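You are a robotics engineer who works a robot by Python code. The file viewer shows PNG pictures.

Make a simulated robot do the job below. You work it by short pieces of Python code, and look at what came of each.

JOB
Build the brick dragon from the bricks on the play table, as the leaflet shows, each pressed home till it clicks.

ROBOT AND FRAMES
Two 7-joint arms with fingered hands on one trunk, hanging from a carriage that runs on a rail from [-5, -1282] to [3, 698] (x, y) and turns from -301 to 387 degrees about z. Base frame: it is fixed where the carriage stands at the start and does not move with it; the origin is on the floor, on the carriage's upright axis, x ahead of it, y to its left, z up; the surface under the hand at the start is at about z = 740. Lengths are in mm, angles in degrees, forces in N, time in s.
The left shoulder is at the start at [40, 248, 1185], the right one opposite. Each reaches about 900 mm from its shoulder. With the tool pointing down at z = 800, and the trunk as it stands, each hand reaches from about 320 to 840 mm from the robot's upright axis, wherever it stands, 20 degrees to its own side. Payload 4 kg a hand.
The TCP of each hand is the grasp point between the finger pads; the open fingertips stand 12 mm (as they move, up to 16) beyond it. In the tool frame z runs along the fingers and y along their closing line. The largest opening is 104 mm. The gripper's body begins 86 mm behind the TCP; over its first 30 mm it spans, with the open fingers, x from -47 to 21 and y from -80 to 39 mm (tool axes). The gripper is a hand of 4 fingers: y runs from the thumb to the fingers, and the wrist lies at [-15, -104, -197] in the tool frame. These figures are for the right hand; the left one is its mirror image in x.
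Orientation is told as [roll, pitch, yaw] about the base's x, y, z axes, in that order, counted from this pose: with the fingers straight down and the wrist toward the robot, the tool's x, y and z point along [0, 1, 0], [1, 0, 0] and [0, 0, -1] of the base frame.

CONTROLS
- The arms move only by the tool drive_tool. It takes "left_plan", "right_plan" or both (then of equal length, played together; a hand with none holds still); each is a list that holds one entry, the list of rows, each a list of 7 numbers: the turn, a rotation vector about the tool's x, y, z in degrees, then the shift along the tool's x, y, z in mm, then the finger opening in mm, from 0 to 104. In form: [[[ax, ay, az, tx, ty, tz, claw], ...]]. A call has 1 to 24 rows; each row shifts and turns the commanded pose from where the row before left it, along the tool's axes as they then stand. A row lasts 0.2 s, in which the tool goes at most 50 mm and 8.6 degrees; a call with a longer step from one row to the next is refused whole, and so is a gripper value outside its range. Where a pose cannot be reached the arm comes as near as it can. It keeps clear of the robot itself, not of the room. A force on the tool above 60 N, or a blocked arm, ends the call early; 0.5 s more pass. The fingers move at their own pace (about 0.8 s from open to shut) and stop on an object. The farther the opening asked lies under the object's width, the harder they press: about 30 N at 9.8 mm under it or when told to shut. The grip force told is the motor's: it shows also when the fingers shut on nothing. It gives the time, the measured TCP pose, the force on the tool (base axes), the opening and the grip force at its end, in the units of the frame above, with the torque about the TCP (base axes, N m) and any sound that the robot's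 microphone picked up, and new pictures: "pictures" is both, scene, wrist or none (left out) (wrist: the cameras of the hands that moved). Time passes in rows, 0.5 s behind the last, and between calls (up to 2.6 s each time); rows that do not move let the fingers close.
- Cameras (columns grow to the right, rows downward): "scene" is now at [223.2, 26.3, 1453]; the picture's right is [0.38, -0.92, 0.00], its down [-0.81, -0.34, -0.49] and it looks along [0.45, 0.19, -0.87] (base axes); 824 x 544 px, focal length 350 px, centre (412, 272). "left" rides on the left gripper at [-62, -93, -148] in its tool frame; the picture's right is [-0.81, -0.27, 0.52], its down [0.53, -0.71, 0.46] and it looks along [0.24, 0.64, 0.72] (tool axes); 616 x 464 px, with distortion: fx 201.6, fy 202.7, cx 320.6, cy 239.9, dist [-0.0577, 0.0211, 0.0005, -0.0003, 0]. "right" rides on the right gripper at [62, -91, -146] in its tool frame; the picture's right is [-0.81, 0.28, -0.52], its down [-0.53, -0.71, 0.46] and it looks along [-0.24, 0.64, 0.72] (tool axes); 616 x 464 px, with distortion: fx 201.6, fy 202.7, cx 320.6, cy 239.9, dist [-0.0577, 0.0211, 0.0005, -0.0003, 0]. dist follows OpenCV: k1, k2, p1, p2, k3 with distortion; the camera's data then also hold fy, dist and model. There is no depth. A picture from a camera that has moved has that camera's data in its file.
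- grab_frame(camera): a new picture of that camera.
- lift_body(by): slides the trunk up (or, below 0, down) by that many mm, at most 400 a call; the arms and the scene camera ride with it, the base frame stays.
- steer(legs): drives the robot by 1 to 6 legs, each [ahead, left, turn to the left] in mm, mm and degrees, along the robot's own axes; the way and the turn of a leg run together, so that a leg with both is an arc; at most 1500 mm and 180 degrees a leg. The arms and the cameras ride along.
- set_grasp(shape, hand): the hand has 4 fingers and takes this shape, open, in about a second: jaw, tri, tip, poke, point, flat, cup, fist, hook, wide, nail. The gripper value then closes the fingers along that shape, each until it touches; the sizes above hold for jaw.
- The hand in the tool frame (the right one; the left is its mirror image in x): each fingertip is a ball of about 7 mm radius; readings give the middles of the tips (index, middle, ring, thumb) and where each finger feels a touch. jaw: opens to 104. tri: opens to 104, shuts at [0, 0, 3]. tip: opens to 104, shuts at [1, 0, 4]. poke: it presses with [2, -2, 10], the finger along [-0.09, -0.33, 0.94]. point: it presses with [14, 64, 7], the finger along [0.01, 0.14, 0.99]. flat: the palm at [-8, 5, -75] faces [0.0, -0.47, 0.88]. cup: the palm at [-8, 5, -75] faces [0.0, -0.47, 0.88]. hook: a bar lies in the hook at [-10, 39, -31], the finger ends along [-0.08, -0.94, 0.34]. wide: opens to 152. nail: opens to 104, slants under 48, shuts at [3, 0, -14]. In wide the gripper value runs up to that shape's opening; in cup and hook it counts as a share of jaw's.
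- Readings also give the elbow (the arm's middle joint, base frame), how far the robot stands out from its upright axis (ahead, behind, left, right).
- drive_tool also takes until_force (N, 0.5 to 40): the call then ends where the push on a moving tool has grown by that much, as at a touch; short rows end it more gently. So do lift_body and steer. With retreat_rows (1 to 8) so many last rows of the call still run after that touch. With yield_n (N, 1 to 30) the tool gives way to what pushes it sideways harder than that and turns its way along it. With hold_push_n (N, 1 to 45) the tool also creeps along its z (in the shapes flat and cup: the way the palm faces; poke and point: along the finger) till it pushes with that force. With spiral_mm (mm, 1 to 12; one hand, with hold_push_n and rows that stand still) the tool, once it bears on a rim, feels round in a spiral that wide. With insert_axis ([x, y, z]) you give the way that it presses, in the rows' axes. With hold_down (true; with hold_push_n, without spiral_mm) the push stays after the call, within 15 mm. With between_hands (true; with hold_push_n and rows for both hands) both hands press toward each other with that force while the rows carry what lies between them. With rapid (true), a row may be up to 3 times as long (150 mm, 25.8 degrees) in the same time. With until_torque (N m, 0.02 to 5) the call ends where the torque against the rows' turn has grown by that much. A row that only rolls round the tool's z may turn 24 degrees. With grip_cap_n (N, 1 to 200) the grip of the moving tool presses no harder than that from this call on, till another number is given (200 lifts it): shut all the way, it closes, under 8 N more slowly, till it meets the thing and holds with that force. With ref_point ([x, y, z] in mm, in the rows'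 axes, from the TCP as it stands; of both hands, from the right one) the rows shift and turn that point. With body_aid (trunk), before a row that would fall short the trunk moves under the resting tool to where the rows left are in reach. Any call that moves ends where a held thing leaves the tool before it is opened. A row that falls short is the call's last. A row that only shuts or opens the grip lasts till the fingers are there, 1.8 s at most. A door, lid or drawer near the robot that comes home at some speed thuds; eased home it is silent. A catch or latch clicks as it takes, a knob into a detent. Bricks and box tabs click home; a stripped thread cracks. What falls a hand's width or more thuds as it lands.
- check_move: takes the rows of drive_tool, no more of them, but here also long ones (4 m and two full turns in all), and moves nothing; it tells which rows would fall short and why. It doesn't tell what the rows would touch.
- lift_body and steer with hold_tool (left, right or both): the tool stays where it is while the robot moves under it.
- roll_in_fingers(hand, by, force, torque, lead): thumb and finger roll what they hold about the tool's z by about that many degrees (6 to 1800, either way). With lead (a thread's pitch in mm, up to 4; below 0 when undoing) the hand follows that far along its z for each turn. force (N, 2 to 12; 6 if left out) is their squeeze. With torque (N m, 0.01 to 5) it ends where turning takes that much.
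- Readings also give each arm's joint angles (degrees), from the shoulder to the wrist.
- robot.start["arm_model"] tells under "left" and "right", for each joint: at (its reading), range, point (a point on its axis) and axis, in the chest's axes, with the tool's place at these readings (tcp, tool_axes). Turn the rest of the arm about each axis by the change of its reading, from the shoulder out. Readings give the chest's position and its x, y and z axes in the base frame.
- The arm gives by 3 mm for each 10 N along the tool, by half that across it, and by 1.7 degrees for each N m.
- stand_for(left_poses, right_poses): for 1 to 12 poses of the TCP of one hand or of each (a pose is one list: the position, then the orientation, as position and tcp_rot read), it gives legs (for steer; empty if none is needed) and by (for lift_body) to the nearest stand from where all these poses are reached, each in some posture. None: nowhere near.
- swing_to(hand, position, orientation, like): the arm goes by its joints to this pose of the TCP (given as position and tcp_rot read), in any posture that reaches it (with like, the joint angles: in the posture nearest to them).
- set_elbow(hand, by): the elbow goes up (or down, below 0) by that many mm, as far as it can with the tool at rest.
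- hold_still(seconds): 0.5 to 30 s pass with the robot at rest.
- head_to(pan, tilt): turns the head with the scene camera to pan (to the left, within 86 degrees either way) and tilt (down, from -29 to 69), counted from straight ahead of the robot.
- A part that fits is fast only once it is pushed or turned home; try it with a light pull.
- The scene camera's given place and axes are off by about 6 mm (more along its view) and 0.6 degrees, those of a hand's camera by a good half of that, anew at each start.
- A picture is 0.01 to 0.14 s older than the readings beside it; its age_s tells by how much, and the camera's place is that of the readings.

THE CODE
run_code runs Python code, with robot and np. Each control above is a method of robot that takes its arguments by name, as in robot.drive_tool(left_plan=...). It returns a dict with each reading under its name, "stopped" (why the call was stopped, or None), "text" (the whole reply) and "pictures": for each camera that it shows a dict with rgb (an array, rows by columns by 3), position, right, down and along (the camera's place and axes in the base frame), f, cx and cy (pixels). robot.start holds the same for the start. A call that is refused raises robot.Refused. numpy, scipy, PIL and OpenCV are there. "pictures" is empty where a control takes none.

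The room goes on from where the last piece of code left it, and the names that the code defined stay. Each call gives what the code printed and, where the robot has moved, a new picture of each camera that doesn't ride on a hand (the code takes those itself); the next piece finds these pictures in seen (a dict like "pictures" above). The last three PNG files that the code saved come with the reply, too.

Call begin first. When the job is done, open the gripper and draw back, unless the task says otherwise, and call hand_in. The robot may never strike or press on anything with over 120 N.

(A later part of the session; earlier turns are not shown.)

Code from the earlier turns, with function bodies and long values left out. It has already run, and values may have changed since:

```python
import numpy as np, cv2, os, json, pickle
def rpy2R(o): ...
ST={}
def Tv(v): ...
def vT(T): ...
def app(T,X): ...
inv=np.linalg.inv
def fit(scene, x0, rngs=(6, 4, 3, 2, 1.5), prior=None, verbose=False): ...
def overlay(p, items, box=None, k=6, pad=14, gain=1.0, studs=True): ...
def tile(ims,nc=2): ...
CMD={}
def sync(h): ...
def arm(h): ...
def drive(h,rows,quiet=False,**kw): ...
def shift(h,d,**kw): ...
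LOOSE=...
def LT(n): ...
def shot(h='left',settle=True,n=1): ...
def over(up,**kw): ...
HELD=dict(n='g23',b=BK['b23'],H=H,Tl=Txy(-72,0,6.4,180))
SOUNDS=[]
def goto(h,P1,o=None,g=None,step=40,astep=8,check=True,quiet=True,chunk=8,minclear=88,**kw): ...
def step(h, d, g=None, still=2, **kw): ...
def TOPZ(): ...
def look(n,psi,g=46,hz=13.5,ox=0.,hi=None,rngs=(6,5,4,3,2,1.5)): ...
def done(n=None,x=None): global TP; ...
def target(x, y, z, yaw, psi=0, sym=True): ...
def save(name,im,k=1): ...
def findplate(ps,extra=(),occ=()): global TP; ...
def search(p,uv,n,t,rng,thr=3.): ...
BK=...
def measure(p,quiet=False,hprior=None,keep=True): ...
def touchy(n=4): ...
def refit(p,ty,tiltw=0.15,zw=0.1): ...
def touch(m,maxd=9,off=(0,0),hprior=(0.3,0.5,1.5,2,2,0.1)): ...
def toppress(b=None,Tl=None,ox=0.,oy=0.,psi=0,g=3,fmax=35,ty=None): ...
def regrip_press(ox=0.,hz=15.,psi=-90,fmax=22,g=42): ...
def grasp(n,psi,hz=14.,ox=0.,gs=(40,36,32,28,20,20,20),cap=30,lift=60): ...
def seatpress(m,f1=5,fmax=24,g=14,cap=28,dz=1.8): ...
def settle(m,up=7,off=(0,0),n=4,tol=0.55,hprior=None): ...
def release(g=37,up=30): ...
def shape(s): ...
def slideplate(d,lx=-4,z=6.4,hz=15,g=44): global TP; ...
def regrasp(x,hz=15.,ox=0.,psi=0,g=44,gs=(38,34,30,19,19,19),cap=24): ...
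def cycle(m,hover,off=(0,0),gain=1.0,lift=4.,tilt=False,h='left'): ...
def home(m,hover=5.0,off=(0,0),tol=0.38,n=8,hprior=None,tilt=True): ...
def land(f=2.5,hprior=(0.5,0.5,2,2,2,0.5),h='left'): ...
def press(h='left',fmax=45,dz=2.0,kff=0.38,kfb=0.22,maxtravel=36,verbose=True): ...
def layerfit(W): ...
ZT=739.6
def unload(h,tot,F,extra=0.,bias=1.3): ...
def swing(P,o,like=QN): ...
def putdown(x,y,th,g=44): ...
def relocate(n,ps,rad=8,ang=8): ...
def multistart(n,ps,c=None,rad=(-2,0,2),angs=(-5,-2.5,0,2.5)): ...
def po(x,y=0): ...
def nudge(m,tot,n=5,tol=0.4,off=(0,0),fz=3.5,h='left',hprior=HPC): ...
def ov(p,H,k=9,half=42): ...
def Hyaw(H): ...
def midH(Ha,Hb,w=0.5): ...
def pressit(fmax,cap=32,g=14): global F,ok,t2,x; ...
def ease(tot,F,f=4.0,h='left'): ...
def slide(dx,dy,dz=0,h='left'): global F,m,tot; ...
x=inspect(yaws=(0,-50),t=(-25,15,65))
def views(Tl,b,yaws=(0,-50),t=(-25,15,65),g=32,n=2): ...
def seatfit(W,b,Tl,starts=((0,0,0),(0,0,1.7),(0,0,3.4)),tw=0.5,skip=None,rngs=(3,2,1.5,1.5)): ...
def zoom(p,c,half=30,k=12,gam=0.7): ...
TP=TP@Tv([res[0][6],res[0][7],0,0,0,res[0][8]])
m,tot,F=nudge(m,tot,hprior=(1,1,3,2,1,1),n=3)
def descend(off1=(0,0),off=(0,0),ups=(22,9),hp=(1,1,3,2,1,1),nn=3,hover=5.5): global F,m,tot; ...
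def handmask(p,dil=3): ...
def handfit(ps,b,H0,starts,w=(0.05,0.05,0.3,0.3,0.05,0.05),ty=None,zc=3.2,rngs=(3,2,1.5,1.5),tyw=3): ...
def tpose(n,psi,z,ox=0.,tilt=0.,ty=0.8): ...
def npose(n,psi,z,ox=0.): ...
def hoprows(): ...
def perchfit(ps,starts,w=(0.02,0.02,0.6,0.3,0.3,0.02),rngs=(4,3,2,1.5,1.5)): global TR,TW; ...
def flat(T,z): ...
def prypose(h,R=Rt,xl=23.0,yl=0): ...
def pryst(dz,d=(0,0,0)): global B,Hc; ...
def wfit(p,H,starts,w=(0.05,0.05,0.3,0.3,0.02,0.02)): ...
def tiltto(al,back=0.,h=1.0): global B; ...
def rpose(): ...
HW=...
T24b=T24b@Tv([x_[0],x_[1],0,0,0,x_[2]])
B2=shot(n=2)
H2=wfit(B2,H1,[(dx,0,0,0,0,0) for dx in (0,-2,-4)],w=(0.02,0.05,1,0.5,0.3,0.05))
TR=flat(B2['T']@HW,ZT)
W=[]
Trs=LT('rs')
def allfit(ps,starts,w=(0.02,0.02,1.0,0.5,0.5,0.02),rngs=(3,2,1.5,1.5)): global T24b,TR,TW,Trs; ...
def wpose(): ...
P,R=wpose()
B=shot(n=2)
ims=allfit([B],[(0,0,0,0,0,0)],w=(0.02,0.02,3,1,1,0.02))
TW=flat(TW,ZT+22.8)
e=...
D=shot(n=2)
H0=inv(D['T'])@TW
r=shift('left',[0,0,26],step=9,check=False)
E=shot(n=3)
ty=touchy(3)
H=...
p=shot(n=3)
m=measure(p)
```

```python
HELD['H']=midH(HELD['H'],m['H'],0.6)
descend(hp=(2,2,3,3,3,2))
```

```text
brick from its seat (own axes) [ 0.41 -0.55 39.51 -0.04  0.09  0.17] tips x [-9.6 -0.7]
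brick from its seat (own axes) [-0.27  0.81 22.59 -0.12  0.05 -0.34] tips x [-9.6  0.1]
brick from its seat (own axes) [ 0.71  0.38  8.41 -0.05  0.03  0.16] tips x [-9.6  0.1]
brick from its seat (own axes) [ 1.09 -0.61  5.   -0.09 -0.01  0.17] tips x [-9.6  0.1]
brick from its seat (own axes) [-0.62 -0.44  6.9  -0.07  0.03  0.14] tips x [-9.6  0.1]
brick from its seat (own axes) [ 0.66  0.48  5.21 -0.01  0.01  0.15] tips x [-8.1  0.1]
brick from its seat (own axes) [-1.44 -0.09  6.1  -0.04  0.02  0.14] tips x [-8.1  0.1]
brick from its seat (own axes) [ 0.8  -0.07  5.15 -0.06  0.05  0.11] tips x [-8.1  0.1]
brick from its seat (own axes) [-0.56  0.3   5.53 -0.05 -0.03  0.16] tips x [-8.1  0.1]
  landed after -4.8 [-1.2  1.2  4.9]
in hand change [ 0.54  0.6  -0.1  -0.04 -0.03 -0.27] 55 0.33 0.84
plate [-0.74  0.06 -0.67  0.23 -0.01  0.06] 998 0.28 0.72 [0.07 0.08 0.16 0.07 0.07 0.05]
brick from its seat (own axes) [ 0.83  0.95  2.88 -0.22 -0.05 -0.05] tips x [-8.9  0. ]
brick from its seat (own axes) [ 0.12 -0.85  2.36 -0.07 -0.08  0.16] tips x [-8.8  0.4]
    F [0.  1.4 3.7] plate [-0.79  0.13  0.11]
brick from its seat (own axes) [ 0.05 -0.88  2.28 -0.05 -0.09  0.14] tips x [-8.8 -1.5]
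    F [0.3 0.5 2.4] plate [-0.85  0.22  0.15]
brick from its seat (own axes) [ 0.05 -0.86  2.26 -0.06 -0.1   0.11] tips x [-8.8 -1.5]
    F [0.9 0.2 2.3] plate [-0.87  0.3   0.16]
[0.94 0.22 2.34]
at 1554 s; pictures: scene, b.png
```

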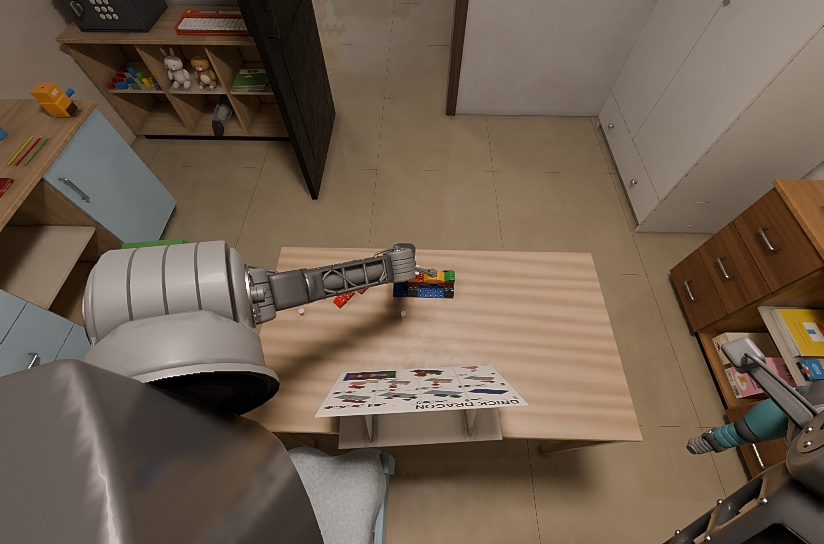

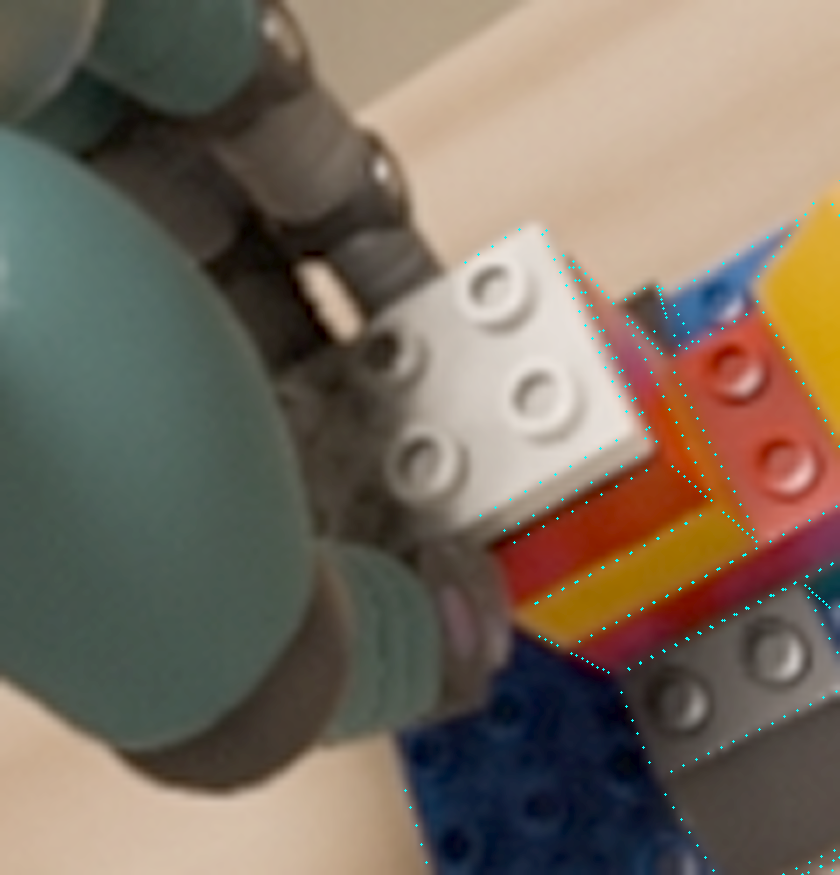

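```python
drive('left',[[0,0,0,0,0,0,16]]*2,grip_cap_n=20,quiet=True)
ok,t2,F=press(fmax=9,dz=1.5)
unload('left',tot+t2,F); release(g=40)
W=views(HELD['Tl'],HELD['b'],yaws=(0,-50))
findplate(W,occ=[(HELD['b'],TP@HELD['Tl'])])
res,sc_=seatfit(W,HELD['b'],HELD['Tl'],starts=((0,0,1),(0,0,2.5)),rngs=(2,1.5,1.5))
c=app(TP@HELD['Tl'],np.array([0,0,-5.]))
save('a.png',tile([zoom(p,c,50,8) for p in W],2))
```

```text
press 4/-0.4(0,0) 5/-1.1(1,0) 9/-1.3(0,1)
  no click cmd [-1.2  0.8 -4.5] P [664.4, 432.8, 829.1] M [-0.01, 0.0, -0.03] touch [[-9.0, 16.7, 3.3], [9.3, 17.2, 3.3], None, [-1.4, -14.7, 1.8]]
  unload 6(0,1) 2(1,0) 1(-1,0) moved [-0.2  0.6  1. ]
  open: F [-0.4, 0.4, -1.2] None
plate moved [-0.33  0.38  0.07] now [663.87 387.36  89.39] 0.35 0.72
(0, 0, 1) -> [-0.21 -0.22  2.82 -0.3   0.6  -0.04] sd [0.13 0.28 0.51 0.7  0.67 0.37] plate [0.24 0.06 0.01] 0.23 0.77 2285
(0, 0, 2.5) -> [-0.21 -0.22  2.83 -0.27  0.57 -0.02] sd [0.13 0.28 0.51 0.7  0.67 0.37] plate [0.24 0.06 0.01] 0.23 0.77 2282
at 1565 s; pictures: scene, a.png
```

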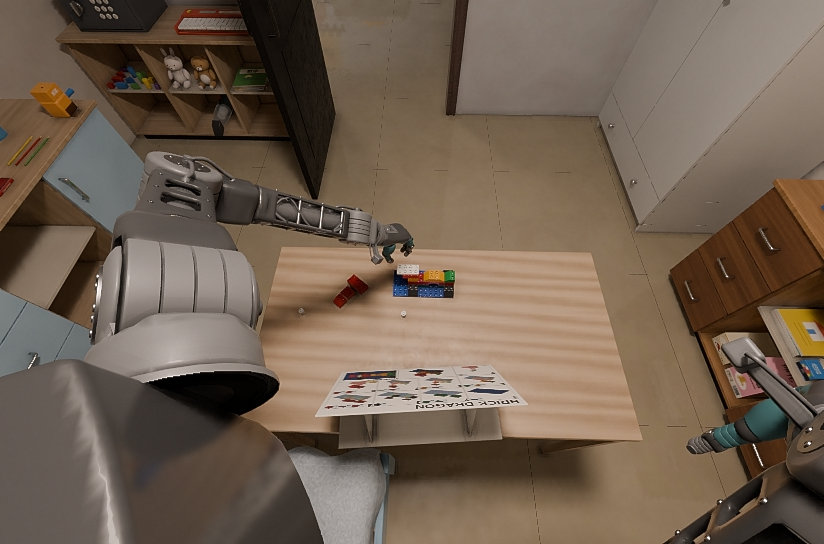

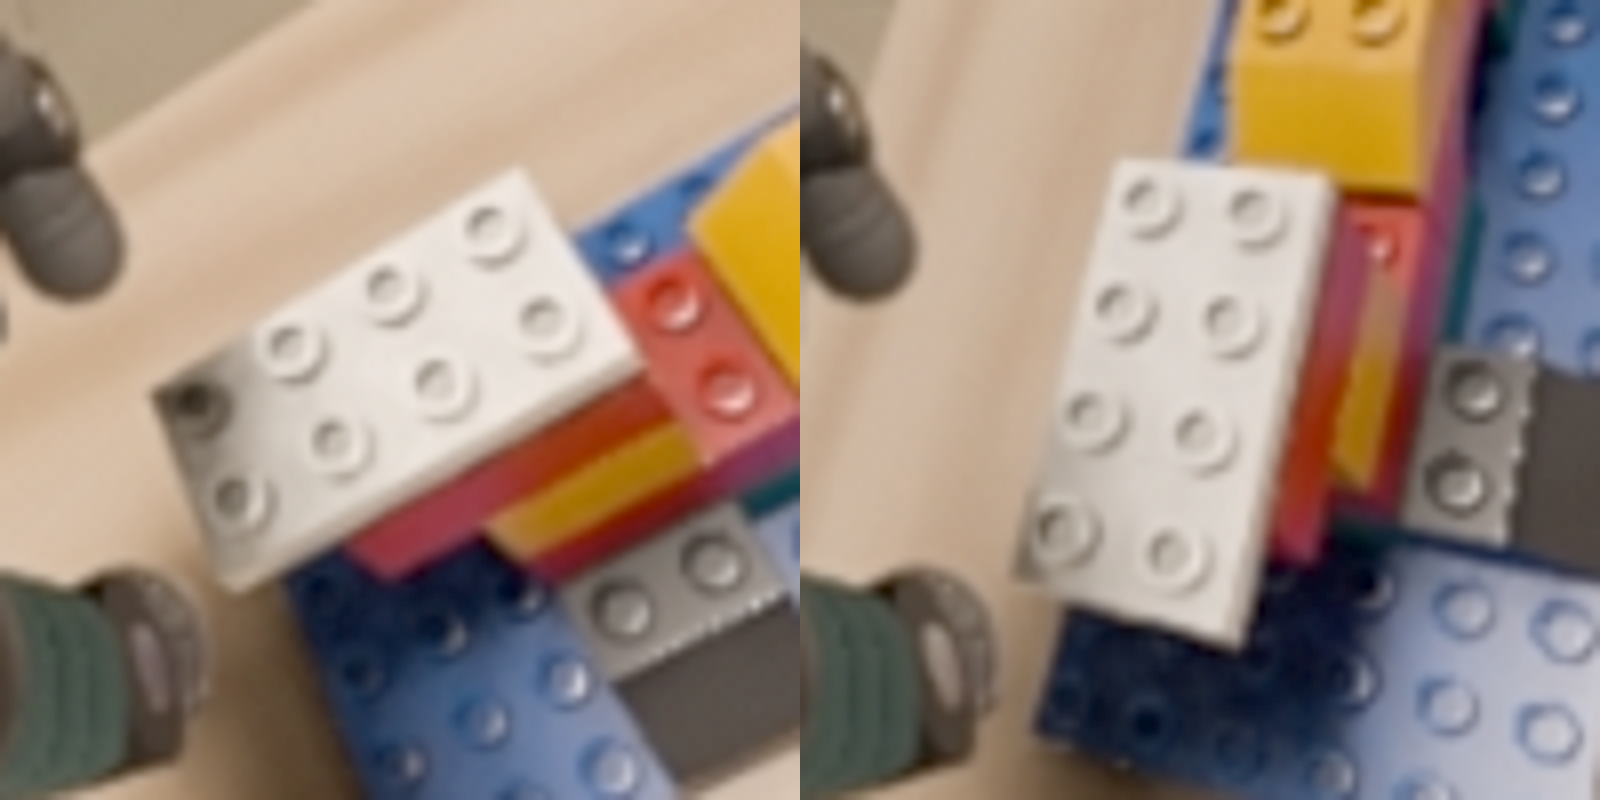

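```python
TP=TP@Tv([res[0][6],res[0][7],0,0,0,res[0][8]])
ok=toppress(Tl=HELD['Tl']@Tv([0,0,2.5,0,0,0]),ox=-9,oy=0,psi=0,g=3,fmax=36,ty=6)
print(SOUNDS[-2:])
```

```text
tips [[-9.5, 8.2, 3.9], [9.4, 8.5, 4.6], [24.7, -6.9, -54.8], [-0.4, -9.7, 3.6]] off [ 1.51  0.17 -0.  ]
left P [658.9, 426.9, 845.8] o [0.2, 0.0, -0.5] F [-1.4, 0.8, 1.9] M [-0.02, -0.01, 0.0] w 2.8 gf 0.1 stop stopped in row 12 (left hand): the force on the tool changed by as much as was asked; the commanded pose now lies on the row's line, as far along as the tool got
    | left_touch: [[-13.4, 11.3, 10.0], [12.8, 11.5, 9.8], -, [1.0, -6.4, 9.0]]
    | stopped in row 12 (left hand): the force on the tool changed by as much as was asked; the commanded pose now lies on the row's line, as far along as the tool got
  ** SOUND 1579.6 heard: click
  press 6/-0.1(-2,0) 9/-2.0(-2,-0) 9/-2.5(-2,-1) 12/-3.9(-2,-0) 13/-3.5(-0,-0) 13/-5.0(-0,-0) 14/-5.3(0,-1) 18/-5.7(-0,-0)
  CLICK cmd [ -6.7   1.6 -16. ] P [658.1, 427.2, 840.1] M [-0.04, -0.11, 0.01] touch [[-5.3, 7.1, 10.2], [9.9, 2.1, 9.3], None, [0.1, -4.9, 6.4]]
  stop: stopped in row 3 (left hand): the held thing left the tool; the commanded pose is now the measured one
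  unload 12(-1,-1) 8(-1,-1) 3(-1,-0) 2(-1,0) moved [-1.4  0.2  5.6]
[(1174.9, 'heard: click'), (1579.6, 'heard: click')]
at 1585 s; pictures: scene
```

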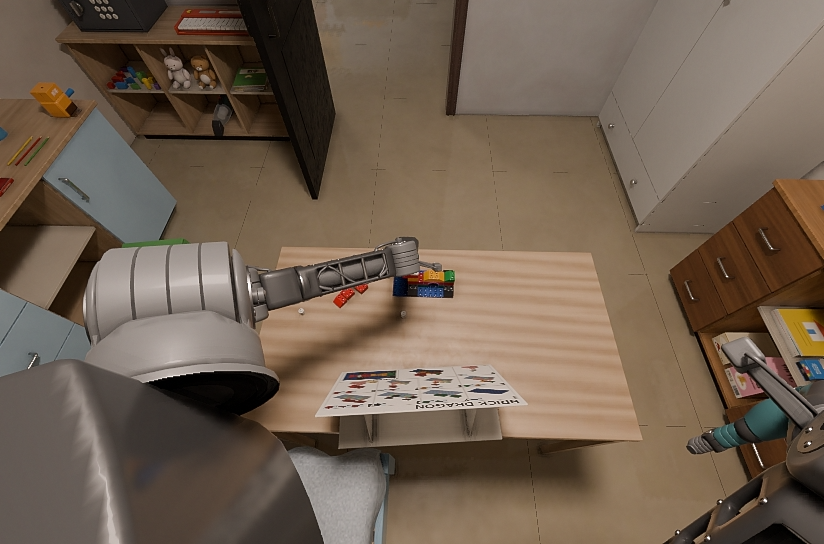

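```python
W=views(HELD['Tl'],HELD['b'],yaws=(0,-50))
findplate(W,occ=[(HELD['b'],TP@HELD['Tl'])])
res,sc_=seatfit(W,HELD['b'],HELD['Tl'],starts=((0,0,0),(0,0,2.0)),rngs=(2,1.5,1.5))
c=app(TP@HELD['Tl'],np.array([0,0,-5.]))
save('a.png',tile([zoom(p,c,50,8) for p in W],2))
TP=TP@Tv([res[0][6],res[0][7],0,0,0,res[0][8]]);done()
print(LOOSE)
```

```text
plate moved [-0.45 -0.84 -0.24] now [664.64 387.15  89.16] 0.27 0.73
(0, 0, 0) -> [-0.14 -0.31 -0.23 -0.42 -0.24 -0.2 ] sd [0.12 0.29 0.51 0.67 0.66 0.36] plate [ 0.17 -0.03  0.02] 0.2 0.78 2244
(0, 0, 2.0) -> [-0.14 -0.31 -0.23 -0.39 -0.28 -0.18] sd [0.12 0.29 0.51 0.66 0.66 0.36] plate [ 0.17 -0.03  0.02] 0.2 0.79 2244
placed 15 plate [664.67 387.32  89.18]
{'r24': ['b24', np.float64(654.3905710526011), np.float64(596.1938836994774), np.float64(50.83386230150798)], 'w1': ['round', np.float64(552.9863773669797), np.float64(445.7905993589618), np.float64(-5.224438440864172)], 'w2': ['round', np.float64(600.0), np.float64(760.0), np.float64(0.0)], 'rs': ['slope', np.float64(591.8467383729538), np.float64(647.0341877369359), np.float64(139.71216107510497)], 'r22b': ['b22', np.float64(621.5530966752635), np.float64(623.6105274794444), np.float64(141.72573083644872)]}
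at 1588 s; pictures: scene, a.png
```

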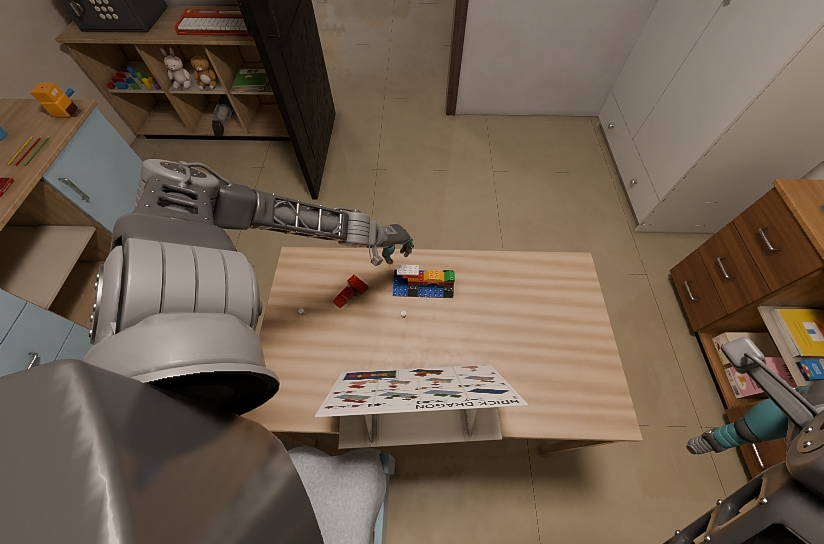

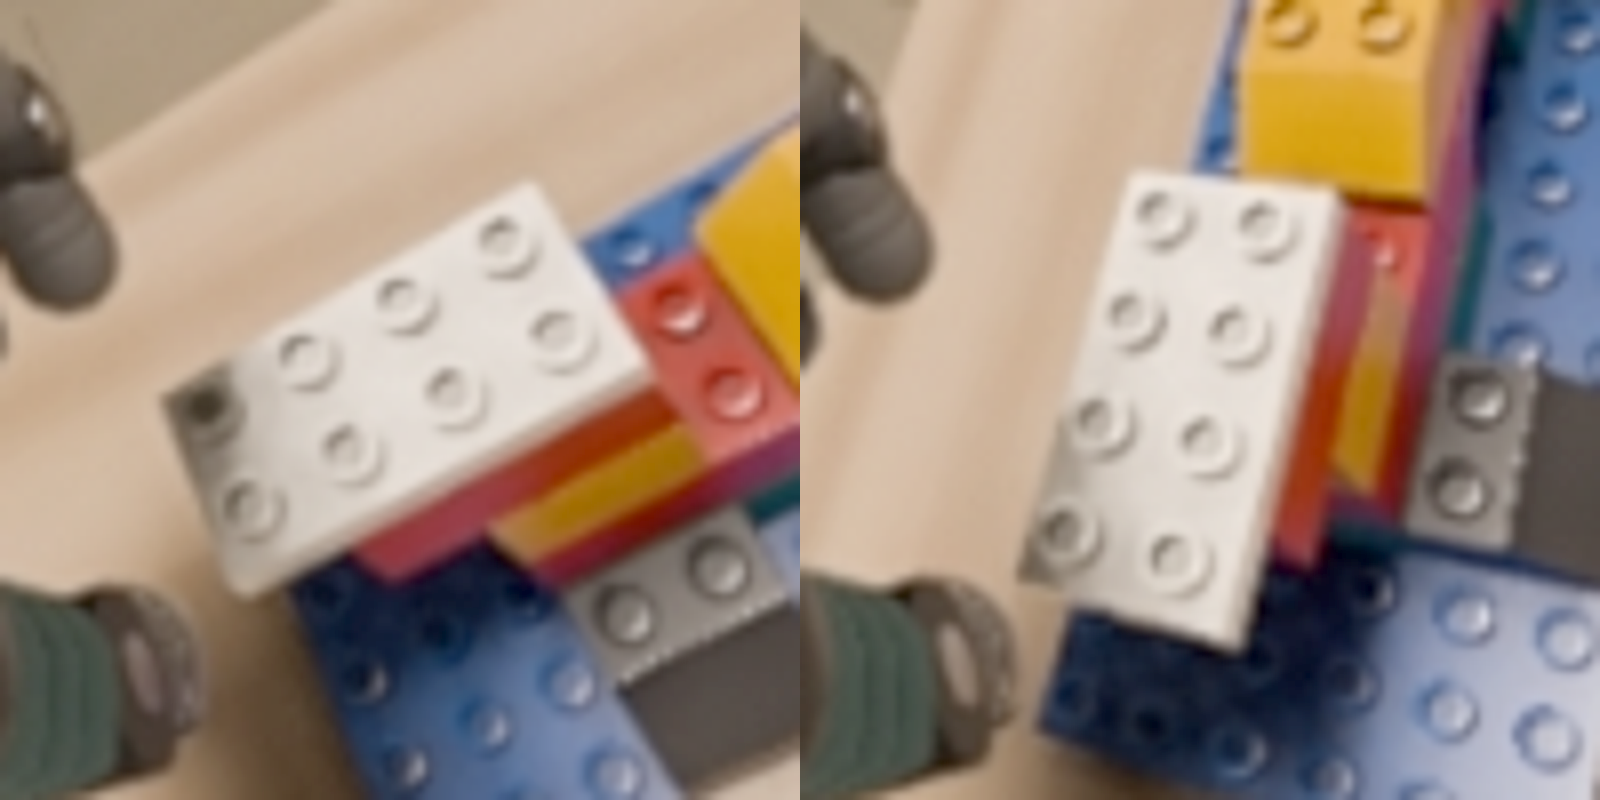

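```python
HELD.clear()
goto('left',[650,560,900],[0,0,10]);arm('left')
ims=look('r22b',51,g=44,hz=15)
save('b.png',tile(ims));print(LOOSE['r22b'])
grasp('r22b',51,hz=15.5,ox=0,gs=(40,36,32,28,19,19,19),cap=20)
putdown(690,705,110);HELD.clear();arm('left')
ims=look('r24',-39,g=44,hz=15)
save('b.png',tile(ims));print(LOOSE['r24'])
```

```text
q [-38.6, 24.9, 23.4, 100.7, -2.8, -59.7, 78.7] elbow [ 332.  806. 1227.] leaflet 280 span 479
  q [-31.6, 12.5, 25.3, 90.2, -13.5, -74.3, 107.6] elbow [ 276.  767. 1188.] leaflet 210 span 521
locate r22b [620.9 624.5 141.7] moved [-0.6  0.9  0. ] {'n': 106, 'med': 0.22, 'inl': 0.9, 'sd': array([0.13, 0.14, 0.53])}
['b22', np.float64(620.9445561726421), np.float64(624.4928452313411), np.float64(141.72934456997686)]
locate r22b [621.3 625.  141.5] moved [ 0.3  0.5 -0.3] {'n': 73, 'med': 0.1, 'inl': 0.85, 'sd': array([0.14, 0.19, 0.6 ])}
locate r22b [622.  624.6 141.3] moved [ 0.7 -0.4 -0.1] {'n': 56, 'med': 0.09, 'inl': 0.93, 'sd': array([0.14, 0.17, 0.55])}
  before closing, off [ 1.53  0.86 -1.15]
locate r22b [622.2 624.7 141.3] moved [ 0.2  0.1 -0. ] {'n': 51, 'med': 0.08, 'inl': 0.94, 'sd': array([0.15, 0.18, 0.59])}
  before closing, off [ 0.48 -0.06  0.67]
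locate r22b [622.8 625.1 143. ] moved [0.6 0.4 1.7] {'n': 46, 'med': 0.14, 'inl': 0.98, 'sd': array([0.17, 0.23, 0.62])}
  in hand [-0.65  1.79 18.46] w 28.0 gf 19.8 [[-9.4, 18.2, 3.4], [8.5, 17.1, 3.4], None, [0.5, -13.2, 2.1]]
refit [-0.7   1.64 18.5 ] [-0.04  0.16 -0.04  0.31 -0.73 -0.08] 0.22 0.87
  tips [ -9.1  21.8   4.2  -1.3 -19.2   2.2]
left P [688.2, 705.5, 756.6] o [-1.1, -0.3, 18.3] F [-0.9, 0.0, 0.2] M [-0.02, -0.01, -0.01] w 27.5 gf 20.1 stop stopped in row 9 (left hand): the force on the tool changed by as much as was asked; the commanded pose now lies on the row's line, as far along as the tool got
    | left_touch: [[-9.7, 17.0, 3.3], [8.7, 17.2, 3.4], -, [-0.6, -14.7, 3.0]]
    | stopped in row 9 (left hand): the force on the tool changed by as much as was asked; the commanded pose now lies on the row's line, as far along as the tool got
  down at [ 0.13  0.1  -1.48]
  open: F [-0.7, 0.7, 0.6] None
  q [-38.9, 27.6, 23.8, 72.1, -2.3, -36.0, 87.8] elbow [ 345.  808. 1232.] leaflet 301 span 583
  q [-49.8, 48.9, 6.7, 74.9, 1.7, -2.5, 69.8] elbow [ 430.  825. 1310.] leaflet 311 span 574
locate r24 [653.9 596.4  50.2] moved [-0.5  0.2 -0.7] {'n': 134, 'med': 0.16, 'inl': 1.0, 'sd': array([0.11, 0.11, 0.28])}
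['b24', np.float64(653.913334199553), np.float64(596.3613300221905), np.float64(50.15528344086936)]
at 1615 s; pictures: scene, a.png, b.png
```

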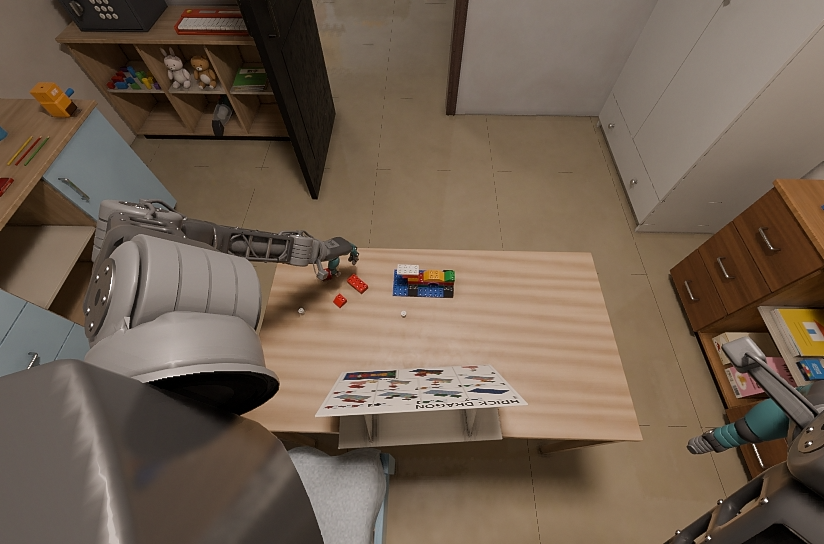

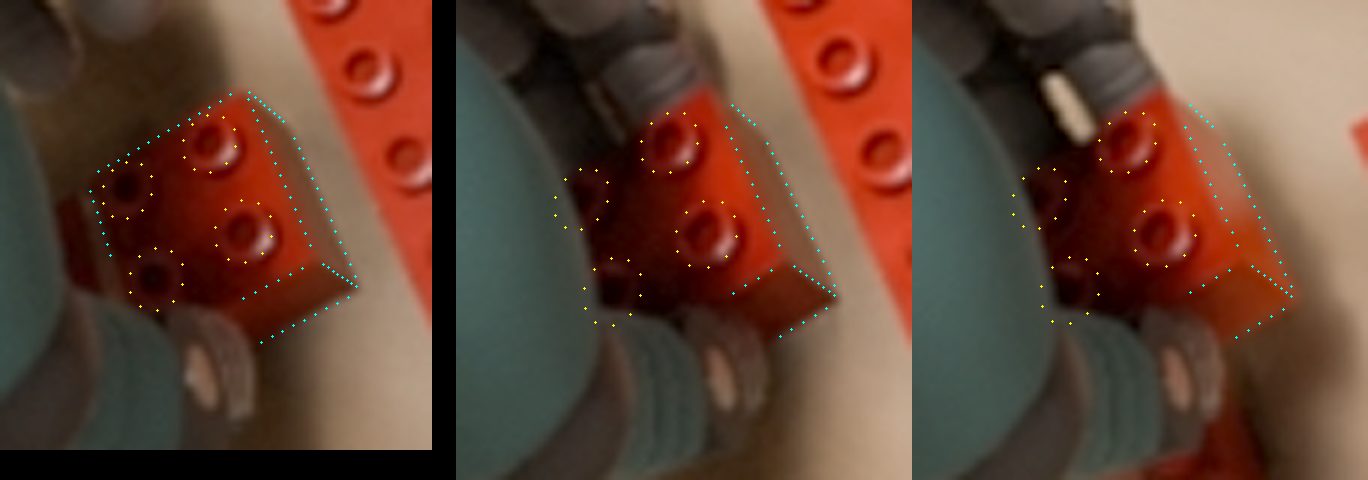

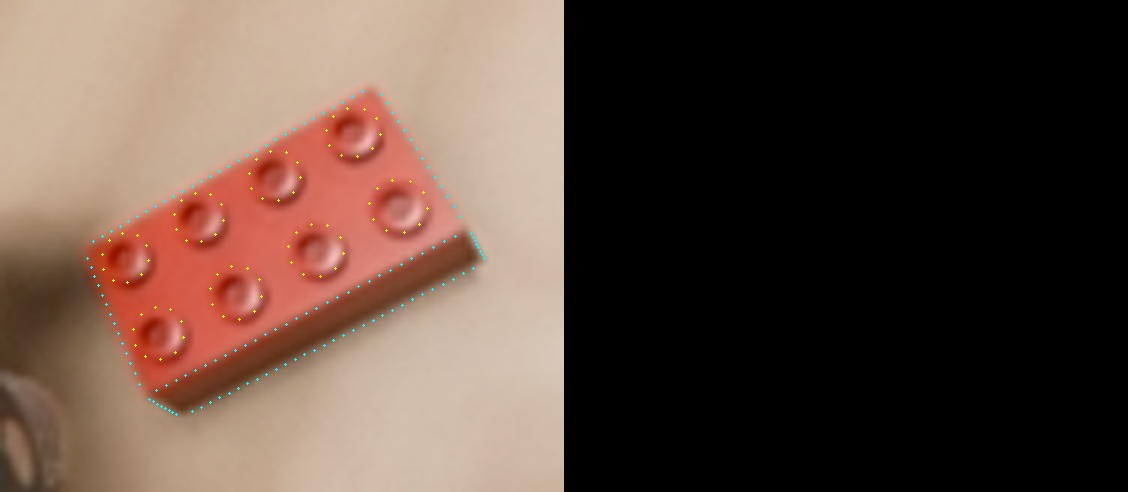

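```python
grasp('r24',-39,hz=15.5,ox=-2,gs=(40,36,32,28,19,19,19),cap=24)
import shutil;shutil.copy('a.png','b.png')
goto('left',[*CMD['left'][0][:2],905],step=25)
goto('left',[650,520,905],[0,0,0],step=25);arm('left')
target(48,0,89.6,0,psi=0)
over(40); arm('left')
p=shot(n=3)
findplate([p],occ=[(HELD['b'],p['T']@HELD['H'])])
m=measure(p)
save('a.png',m['im'])
print(np.round(HELD['H'],3),np.round(m['H'],3),touchy(3),ST['left_touch'])
```

```text
locate r24 [654.5 596.   51.3] moved [ 0.6 -0.4  1.1] {'n': 88, 'med': 0.14, 'inl': 0.93, 'sd': array([0.16, 0.15, 0.47])}
locate r24 [654.5 596.5  50.6] moved [-0.   0.6 -0.7] {'n': 74, 'med': 0.14, 'inl': 0.93, 'sd': array([0.18, 0.15, 0.48])}
  before closing, off [ 1.1  -0.81  1.26]
locate r24 [654.2 597.   50.7] moved [-0.3  0.4  0.1] {'n': 69, 'med': 0.13, 'inl': 0.93, 'sd': array([0.18, 0.15, 0.48])}
  before closing, off [-0.38  0.08  0.94]
locate r24 [654.7 596.9  52.5] moved [ 0.5 -0.1  1.8] {'n': 63, 'med': 0.13, 'inl': 0.94, 'sd': array([0.21, 0.16, 0.5 ])}
  in hand [ 2.06  0.83 18.19] w 27.5 gf 23.9 [[-8.6, 17.0, 4.1], [9.5, 16.6, 2.6], None, [-0.6, -14.2, 2.1]]
refit [ 2.32  1.36 18.61] [ 0.25 -0.54 -0.42  0.19 -1.51  0.11] 0.14 0.9
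  tips [ -7.7  22.6   4.1  -0.3 -19.7   1.5]
  q [-39.4, 34.0, 16.9, 101.1, 0.6, -56.9, 79.9] elbow [ 374.  809. 1246.] leaflet 301 span 477
hand at seat [-1.67 -0.32 -2.2 ]
  q [-23.1, 34.0, 7.8, 91.2, -1.9, -57.6, 78.3] elbow [ 394.  744. 1212.] leaflet 285 span 517
plate moved [-0.01 -0.02 -0.19] now [664.69 387.31  88.99] 0.28 0.75
in hand change [ 0.45 -0.19 -0.03 -0.12  0.11 -0.9 ] 66 0.16 0.82
plate [-0.02  0.07 -0.43  0.24 -0.07  0.07] 1123 0.26 0.79 [0.08 0.09 0.21 0.07 0.08 0.05]
brick from its seat (own axes) [ 1.73  1.73 37.4  -0.34 -0.03 -0.8 ] tips x [-7.7  0.7]
[[ 1.   -0.02 -0.03  2.32]
 [-0.02 -1.    0.01  1.36]
 [-0.03 -0.01 -1.   18.61]
 [ 0.    0.    0.    1.  ]] [[ 1.   -0.01 -0.03  2.77]
 [-0.01 -1.    0.    1.55]
 [-0.03 -0.   -1.   18.63]
 [ 0.    0.    0.    1.  ]] 1.9000000000000004 [[-7.8, 17.4, 4.7], [9.4, 18.3, 3.6], None, [0.6, -13.7, 2.0]]
at 1631 s; pictures: scene, b.png, a.png
```

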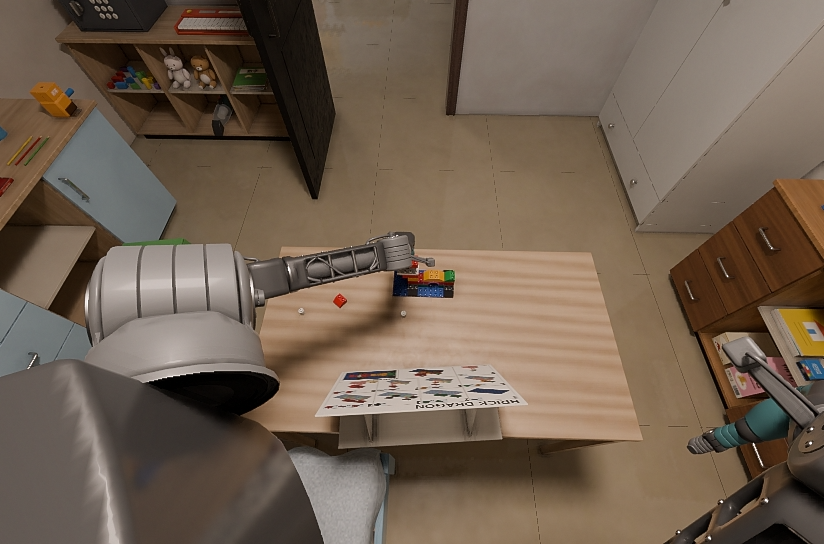

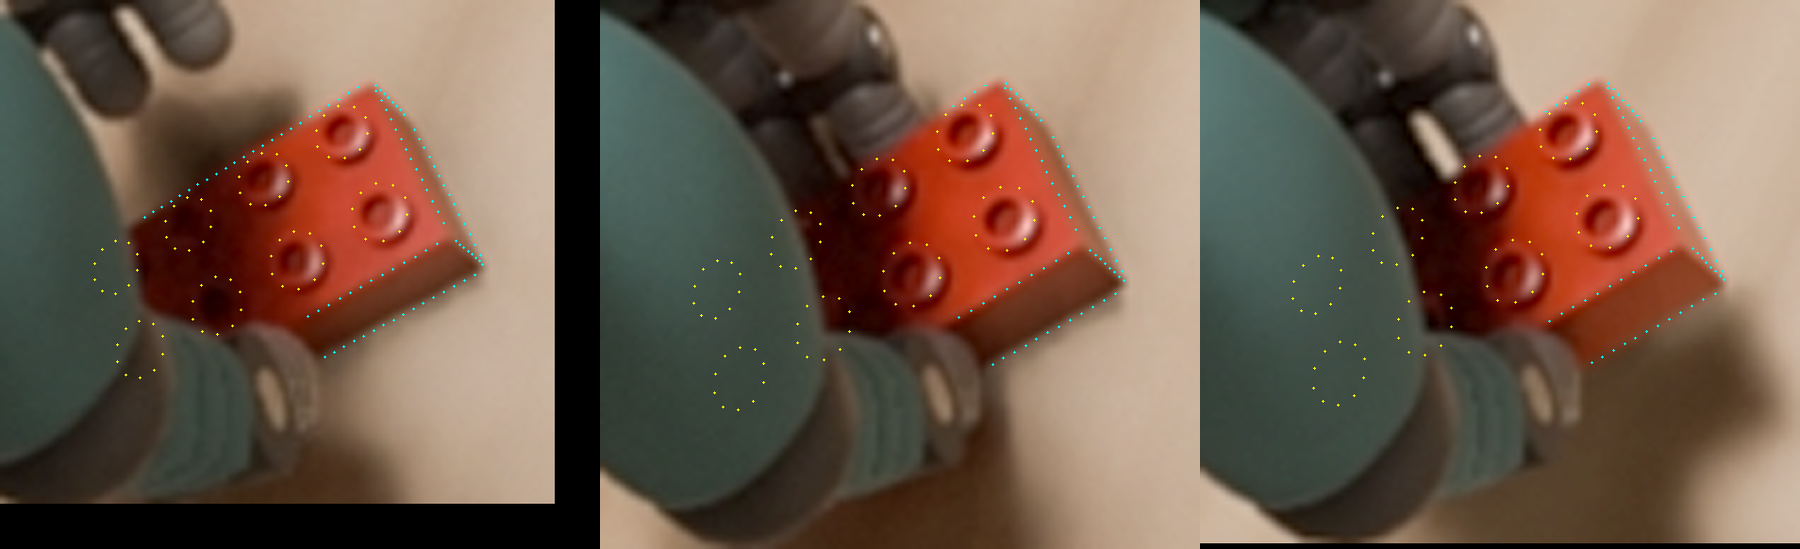

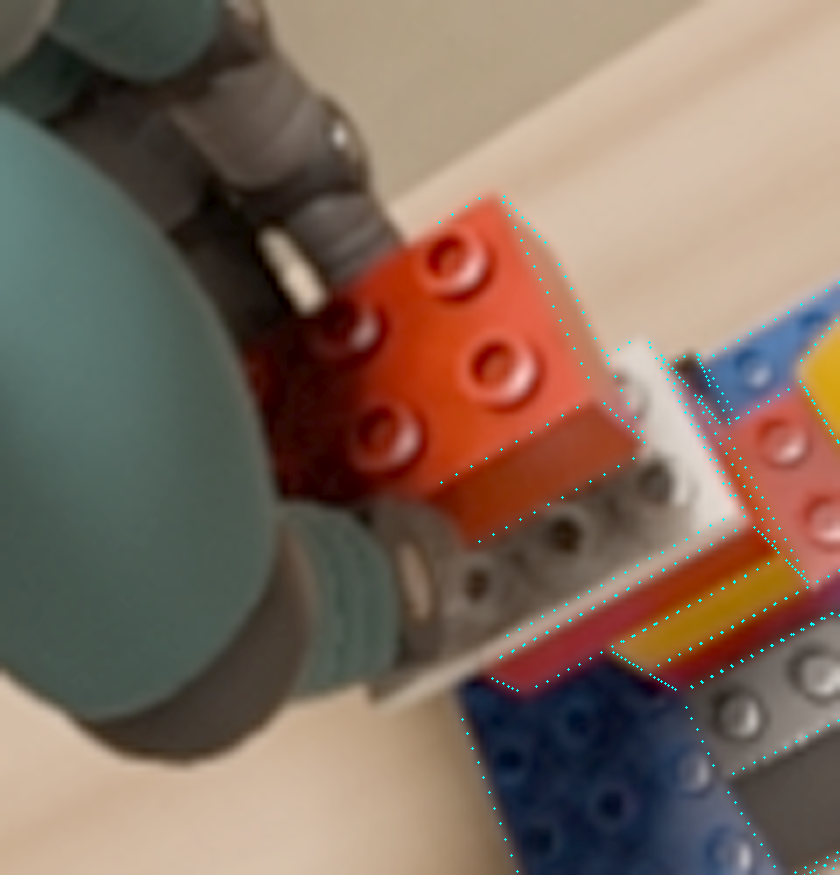

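```python
Hl=m['H']@Tv([0,0,0,0,1.3,0])
HELD['H']=handfit([p],HELD['b'],Hl,[(0,0,0,0,0,0),(-0.7,0,0,0,0,0)],w=(0.05,0.05,1.0,1.5,2.0,0.05),ty=1.65,zc=15,rngs=(2,1.5,1.5));print(np.round(HELD['H'],3))
descend(hp=(2,2,3,3,3,2))
```

```text
[-0.05 -0.06 -0.24 -0.08  0.07 -0.44] 0.15 0.83 65 [0.16 0.23 0.47 0.4  0.32 0.45]
[-0.05 -0.06 -0.23 -0.09  0.07 -0.44] 0.16 0.84 64 [0.16 0.23 0.47 0.4  0.32 0.45]
[[ 1.   -0.   -0.    2.73]
 [-0.   -1.    0.    1.6 ]
 [-0.   -0.   -1.   18.86]
 [ 0.    0.    0.    1.  ]]
brick from its seat (own axes) [ 1.67  1.68 37.17 -0.42  1.35 -1.24] tips x [-7.7  0.7]
brick from its seat (own axes) [-0.3   0.2  22.32  0.15 -0.01  0.07] tips x [-7.7  0.7]
brick from its seat (own axes) [-0.18 -0.32  9.76  0.19  0.03  0.01] tips x [-7.7  0.7]
brick from its seat (own axes) [-1.11 -0.58  6.28 -0.27  0.05  0.06] tips x [-7.7 -0.8]
brick from its seat (own axes) [ 0.19 -0.42  5.45 -0.29  0.04  0.05] tips x [-7.7 -0.2]
brick from its seat (own axes) [-0.94  0.42  6.49 -0.29  0.04  0.06] tips x [-7.7 -0.2]
brick from its seat (own axes) [ 0.36 -0.69  5.81 -0.28  0.06  0.03] tips x [-7.7 -0.2]
brick from its seat (own axes) [ 0.27 -1.4   4.67 -0.28  0.01  0.04] tips x [-7.7 -0.5]
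brick from its seat (own axes) [-0.89 -0.03  5.9  -0.29  0.02  0.07] tips x [-7.7 -1.1]
  landed after -4.8 [-0.8  2.   4.8]
in hand change [ 0.   -0.05 -0.02 -0.03 -0.04 -0.15] 68 0.21 0.81
plate [-0.43  0.67 -0.09  0.31  0.01 -0.31] 1084 0.29 0.71 [0.07 0.08 0.17 0.07 0.08 0.05]
brick from its seat (own axes) [ 0.25 -0.56  2.99 -0.4  -0.03  0.15] tips x [-9.2  0.6]
brick from its seat (own axes) [ 0.17 -0.4   3.12 -0.49 -0.03  0.14] tips x [-7.9  0.6]
    F [0.2 0.4 5.3] plate [-0.13  0.34 -0.28]
brick from its seat (own axes) [ 0.2  -0.39  3.28 -0.49 -0.04 -0.01] tips x [-7.9  0.6]
    F [0.1 0.6 2.7] plate [-0.2   0.55 -0.12]
brick from its seat (own axes) [ 0.2  -0.44  3.16 -0.47 -0.02  0.02] tips x [-7.9  0.6]
    F [0.8 0.4 3. ] plate [-0.31  0.58 -0.07]
[0.76 0.37 3.01]
at 1654 s; pictures: scene, b.png
```

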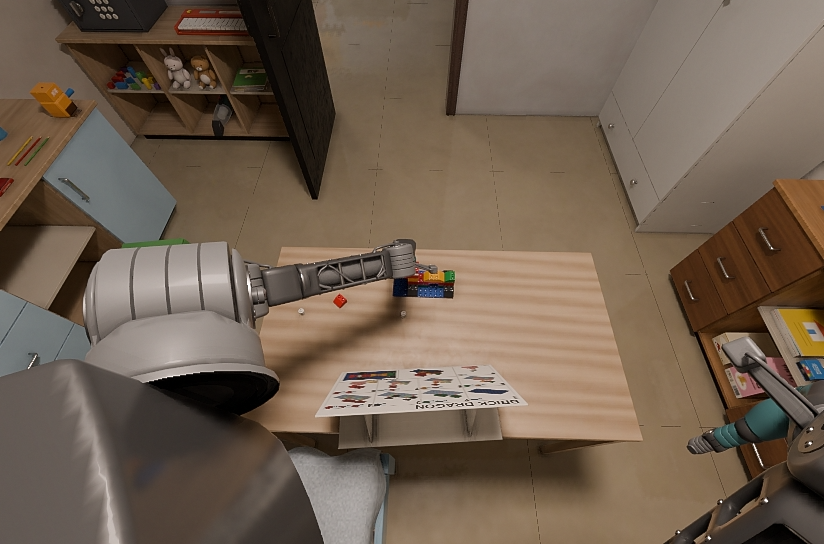

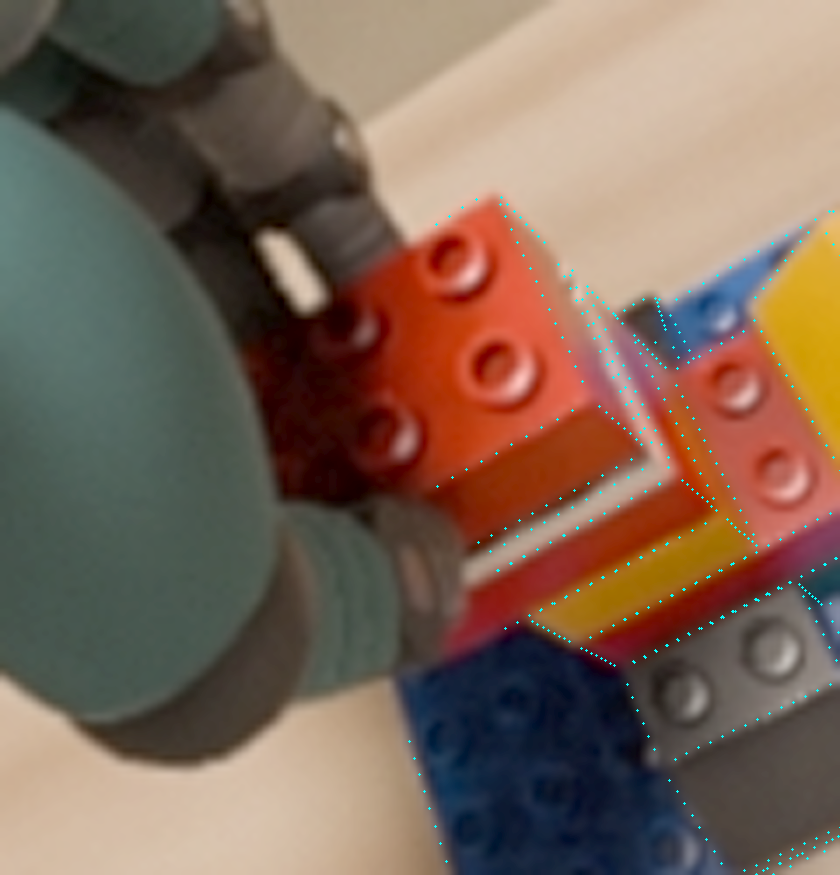

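```python
pressit(27,cap=34)
```

```text
** SOUND 1660.4 heard: click
  press 6/-0.2(1,1) 11/-1.0(-1,2) 13/-1.2(-1,1) 17/-2.5(-2,2) 18/-3.3(-1,1) 19/-4.7(0,-1) 20/-4.6(-0,-1) 25/-5.5(-1,2)
  CLICK cmd [ -6.2   3.3 -16. ] P [664.3, 431.4, 845.7] M [-0.01, 0.0, 0.03] touch [[-8.3, 16.5, 2.5], [9.1, 16.7, 3.3], None, [-0.1, -16.0, 1.7]]
  unload 20(0,1) 12(0,0) 5(2,-1) 4(1,-1) 0(0,-1) moved [-1.4  2.8  1.7]
  open: F [0.7, 0.4, -0.4] None
plate moved [ 1.29  2.23 -0.13] now [662.48 388.63  88.87] 0.33 0.72
seat [ 0.04  0.38 -0.07  0.77 -0.87  0.12] sd [0.15 0.31 0.42 0.55 0.58 0.3 ] plate [0.2  0.28 0.15] 0.23 0.78
at 1671 s; pictures: scene, a.png
```

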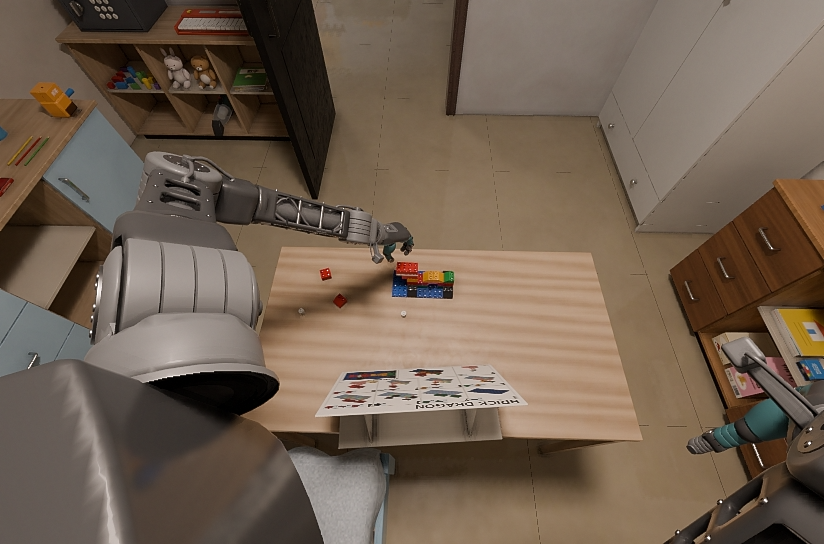

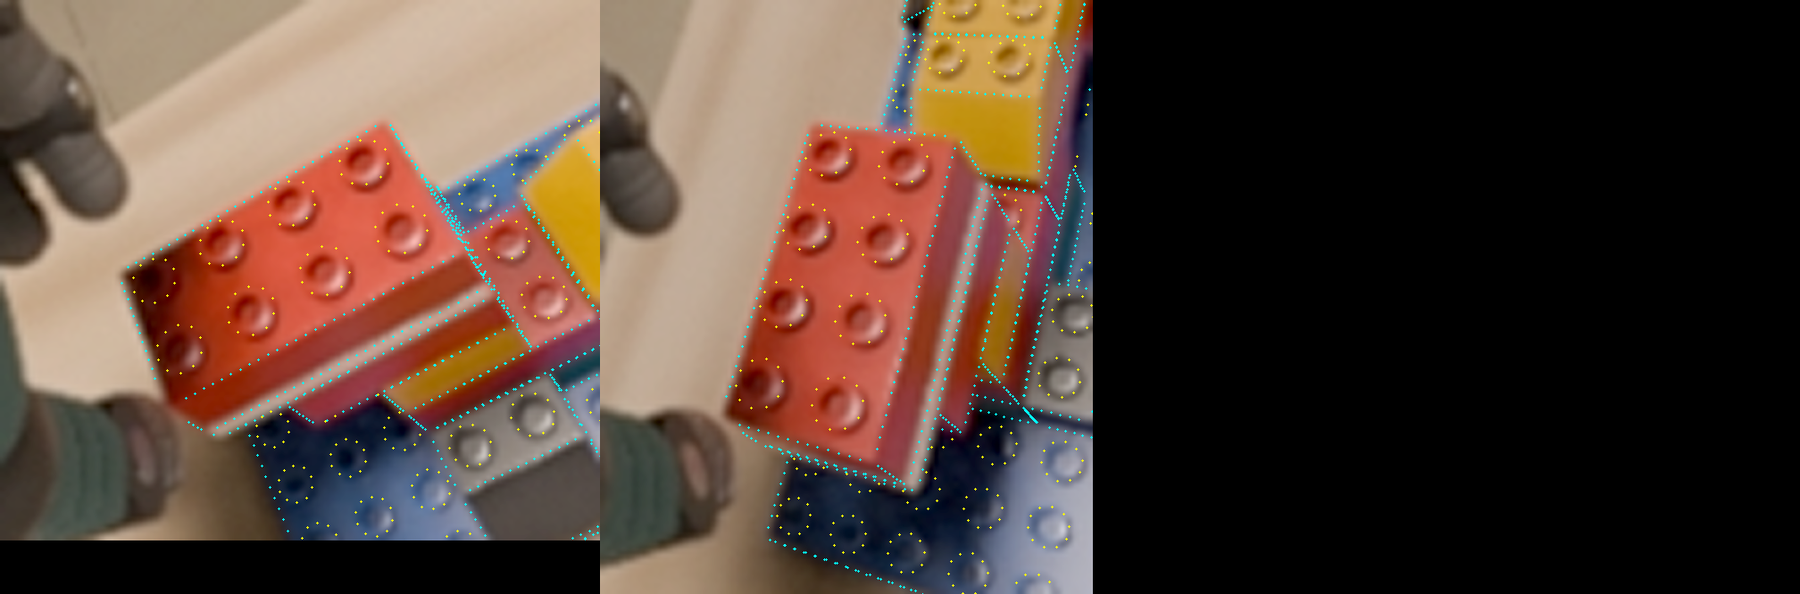

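```python
done(x=x)
goto('left',[*CMD['left'][0][:2],930],step=25);goto('left',[640,580,930],[0,0,10],step=30);shape('tip');arm('left')
ims=look('rs',50,g=46,hz=13,ox=1.0)
save('b.png',tile(ims)); print(LOOSE['rs'])
grasp('rs',50,hz=12.8,ox=1.0,gs=(40,36,32,28,19,19,19),cap=13);arm('left')
```

```text
placed 16 plate [662.2  388.84  89.02]
  q [-47.6, 29.2, 25.2, 107.6, 1.6, -60.6, 82.8] elbow [ 342.  840. 1263.] leaflet 308 span 449
  q [-39.9, 12.9, 22.3, 95.3, -12.5, -72.0, 111.7] elbow [ 264.  804. 1210.] leaflet 211 span 501
locate rs [594.2 646.  139.6] moved [ 2.3 -1.  -0.1] {'n': 115, 'med': 0.09, 'inl': 1.0, 'sd': array([0.12, 0.11, 0.44])}
['slope', np.float64(594.1931989827932), np.float64(646.0052578062053), np.float64(139.5634100288276)]
locate rs [593.8 645.2 139.8] moved [-0.4 -0.8  0.2] {'n': 94, 'med': 0.16, 'inl': 0.85, 'sd': array([0.13, 0.15, 0.65])}
locate rs [594.  645.7 139.6] moved [ 0.2  0.5 -0.2] {'n': 68, 'med': 0.14, 'inl': 0.76, 'sd': array([0.14, 0.17, 0.55])}
  before closing, off [-1.31 -0.13  2.26]
locate rs [594.3 645.8 139.7] moved [0.4 0.  0.1] {'n': 69, 'med': 0.15, 'inl': 0.8, 'sd': array([0.15, 0.18, 0.55])}
  before closing, off [-0.24  1.11  1.05]
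locate rs [593.1 644.9 140.3] moved [-1.2 -0.9  0.6] {'n': 67, 'med': 0.17, 'inl': 0.78, 'sd': array([0.15, 0.2 , 0.58])}
  in hand [ 0.32  0.06 15.39] w 26.0 gf 13.0 [[0.1, 16.5, 4.4], None, None, [1.0, -14.3, 2.3]]
refit [ 1.21 -0.15 15.44] [ 0.9   0.2  -0.05  0.28 -0.88 -1.91] 0.12 0.88
  tips [  0.   20.    3.6   2.4 -21.3   3.6]
  q [-32.8, 15.6, 22.4, 87.6, -11.4, -71.5, 109.5] elbow [ 290.  775. 1193.] leaflet 217 span 531
at 1689 s; pictures: scene, b.png, a.png
```

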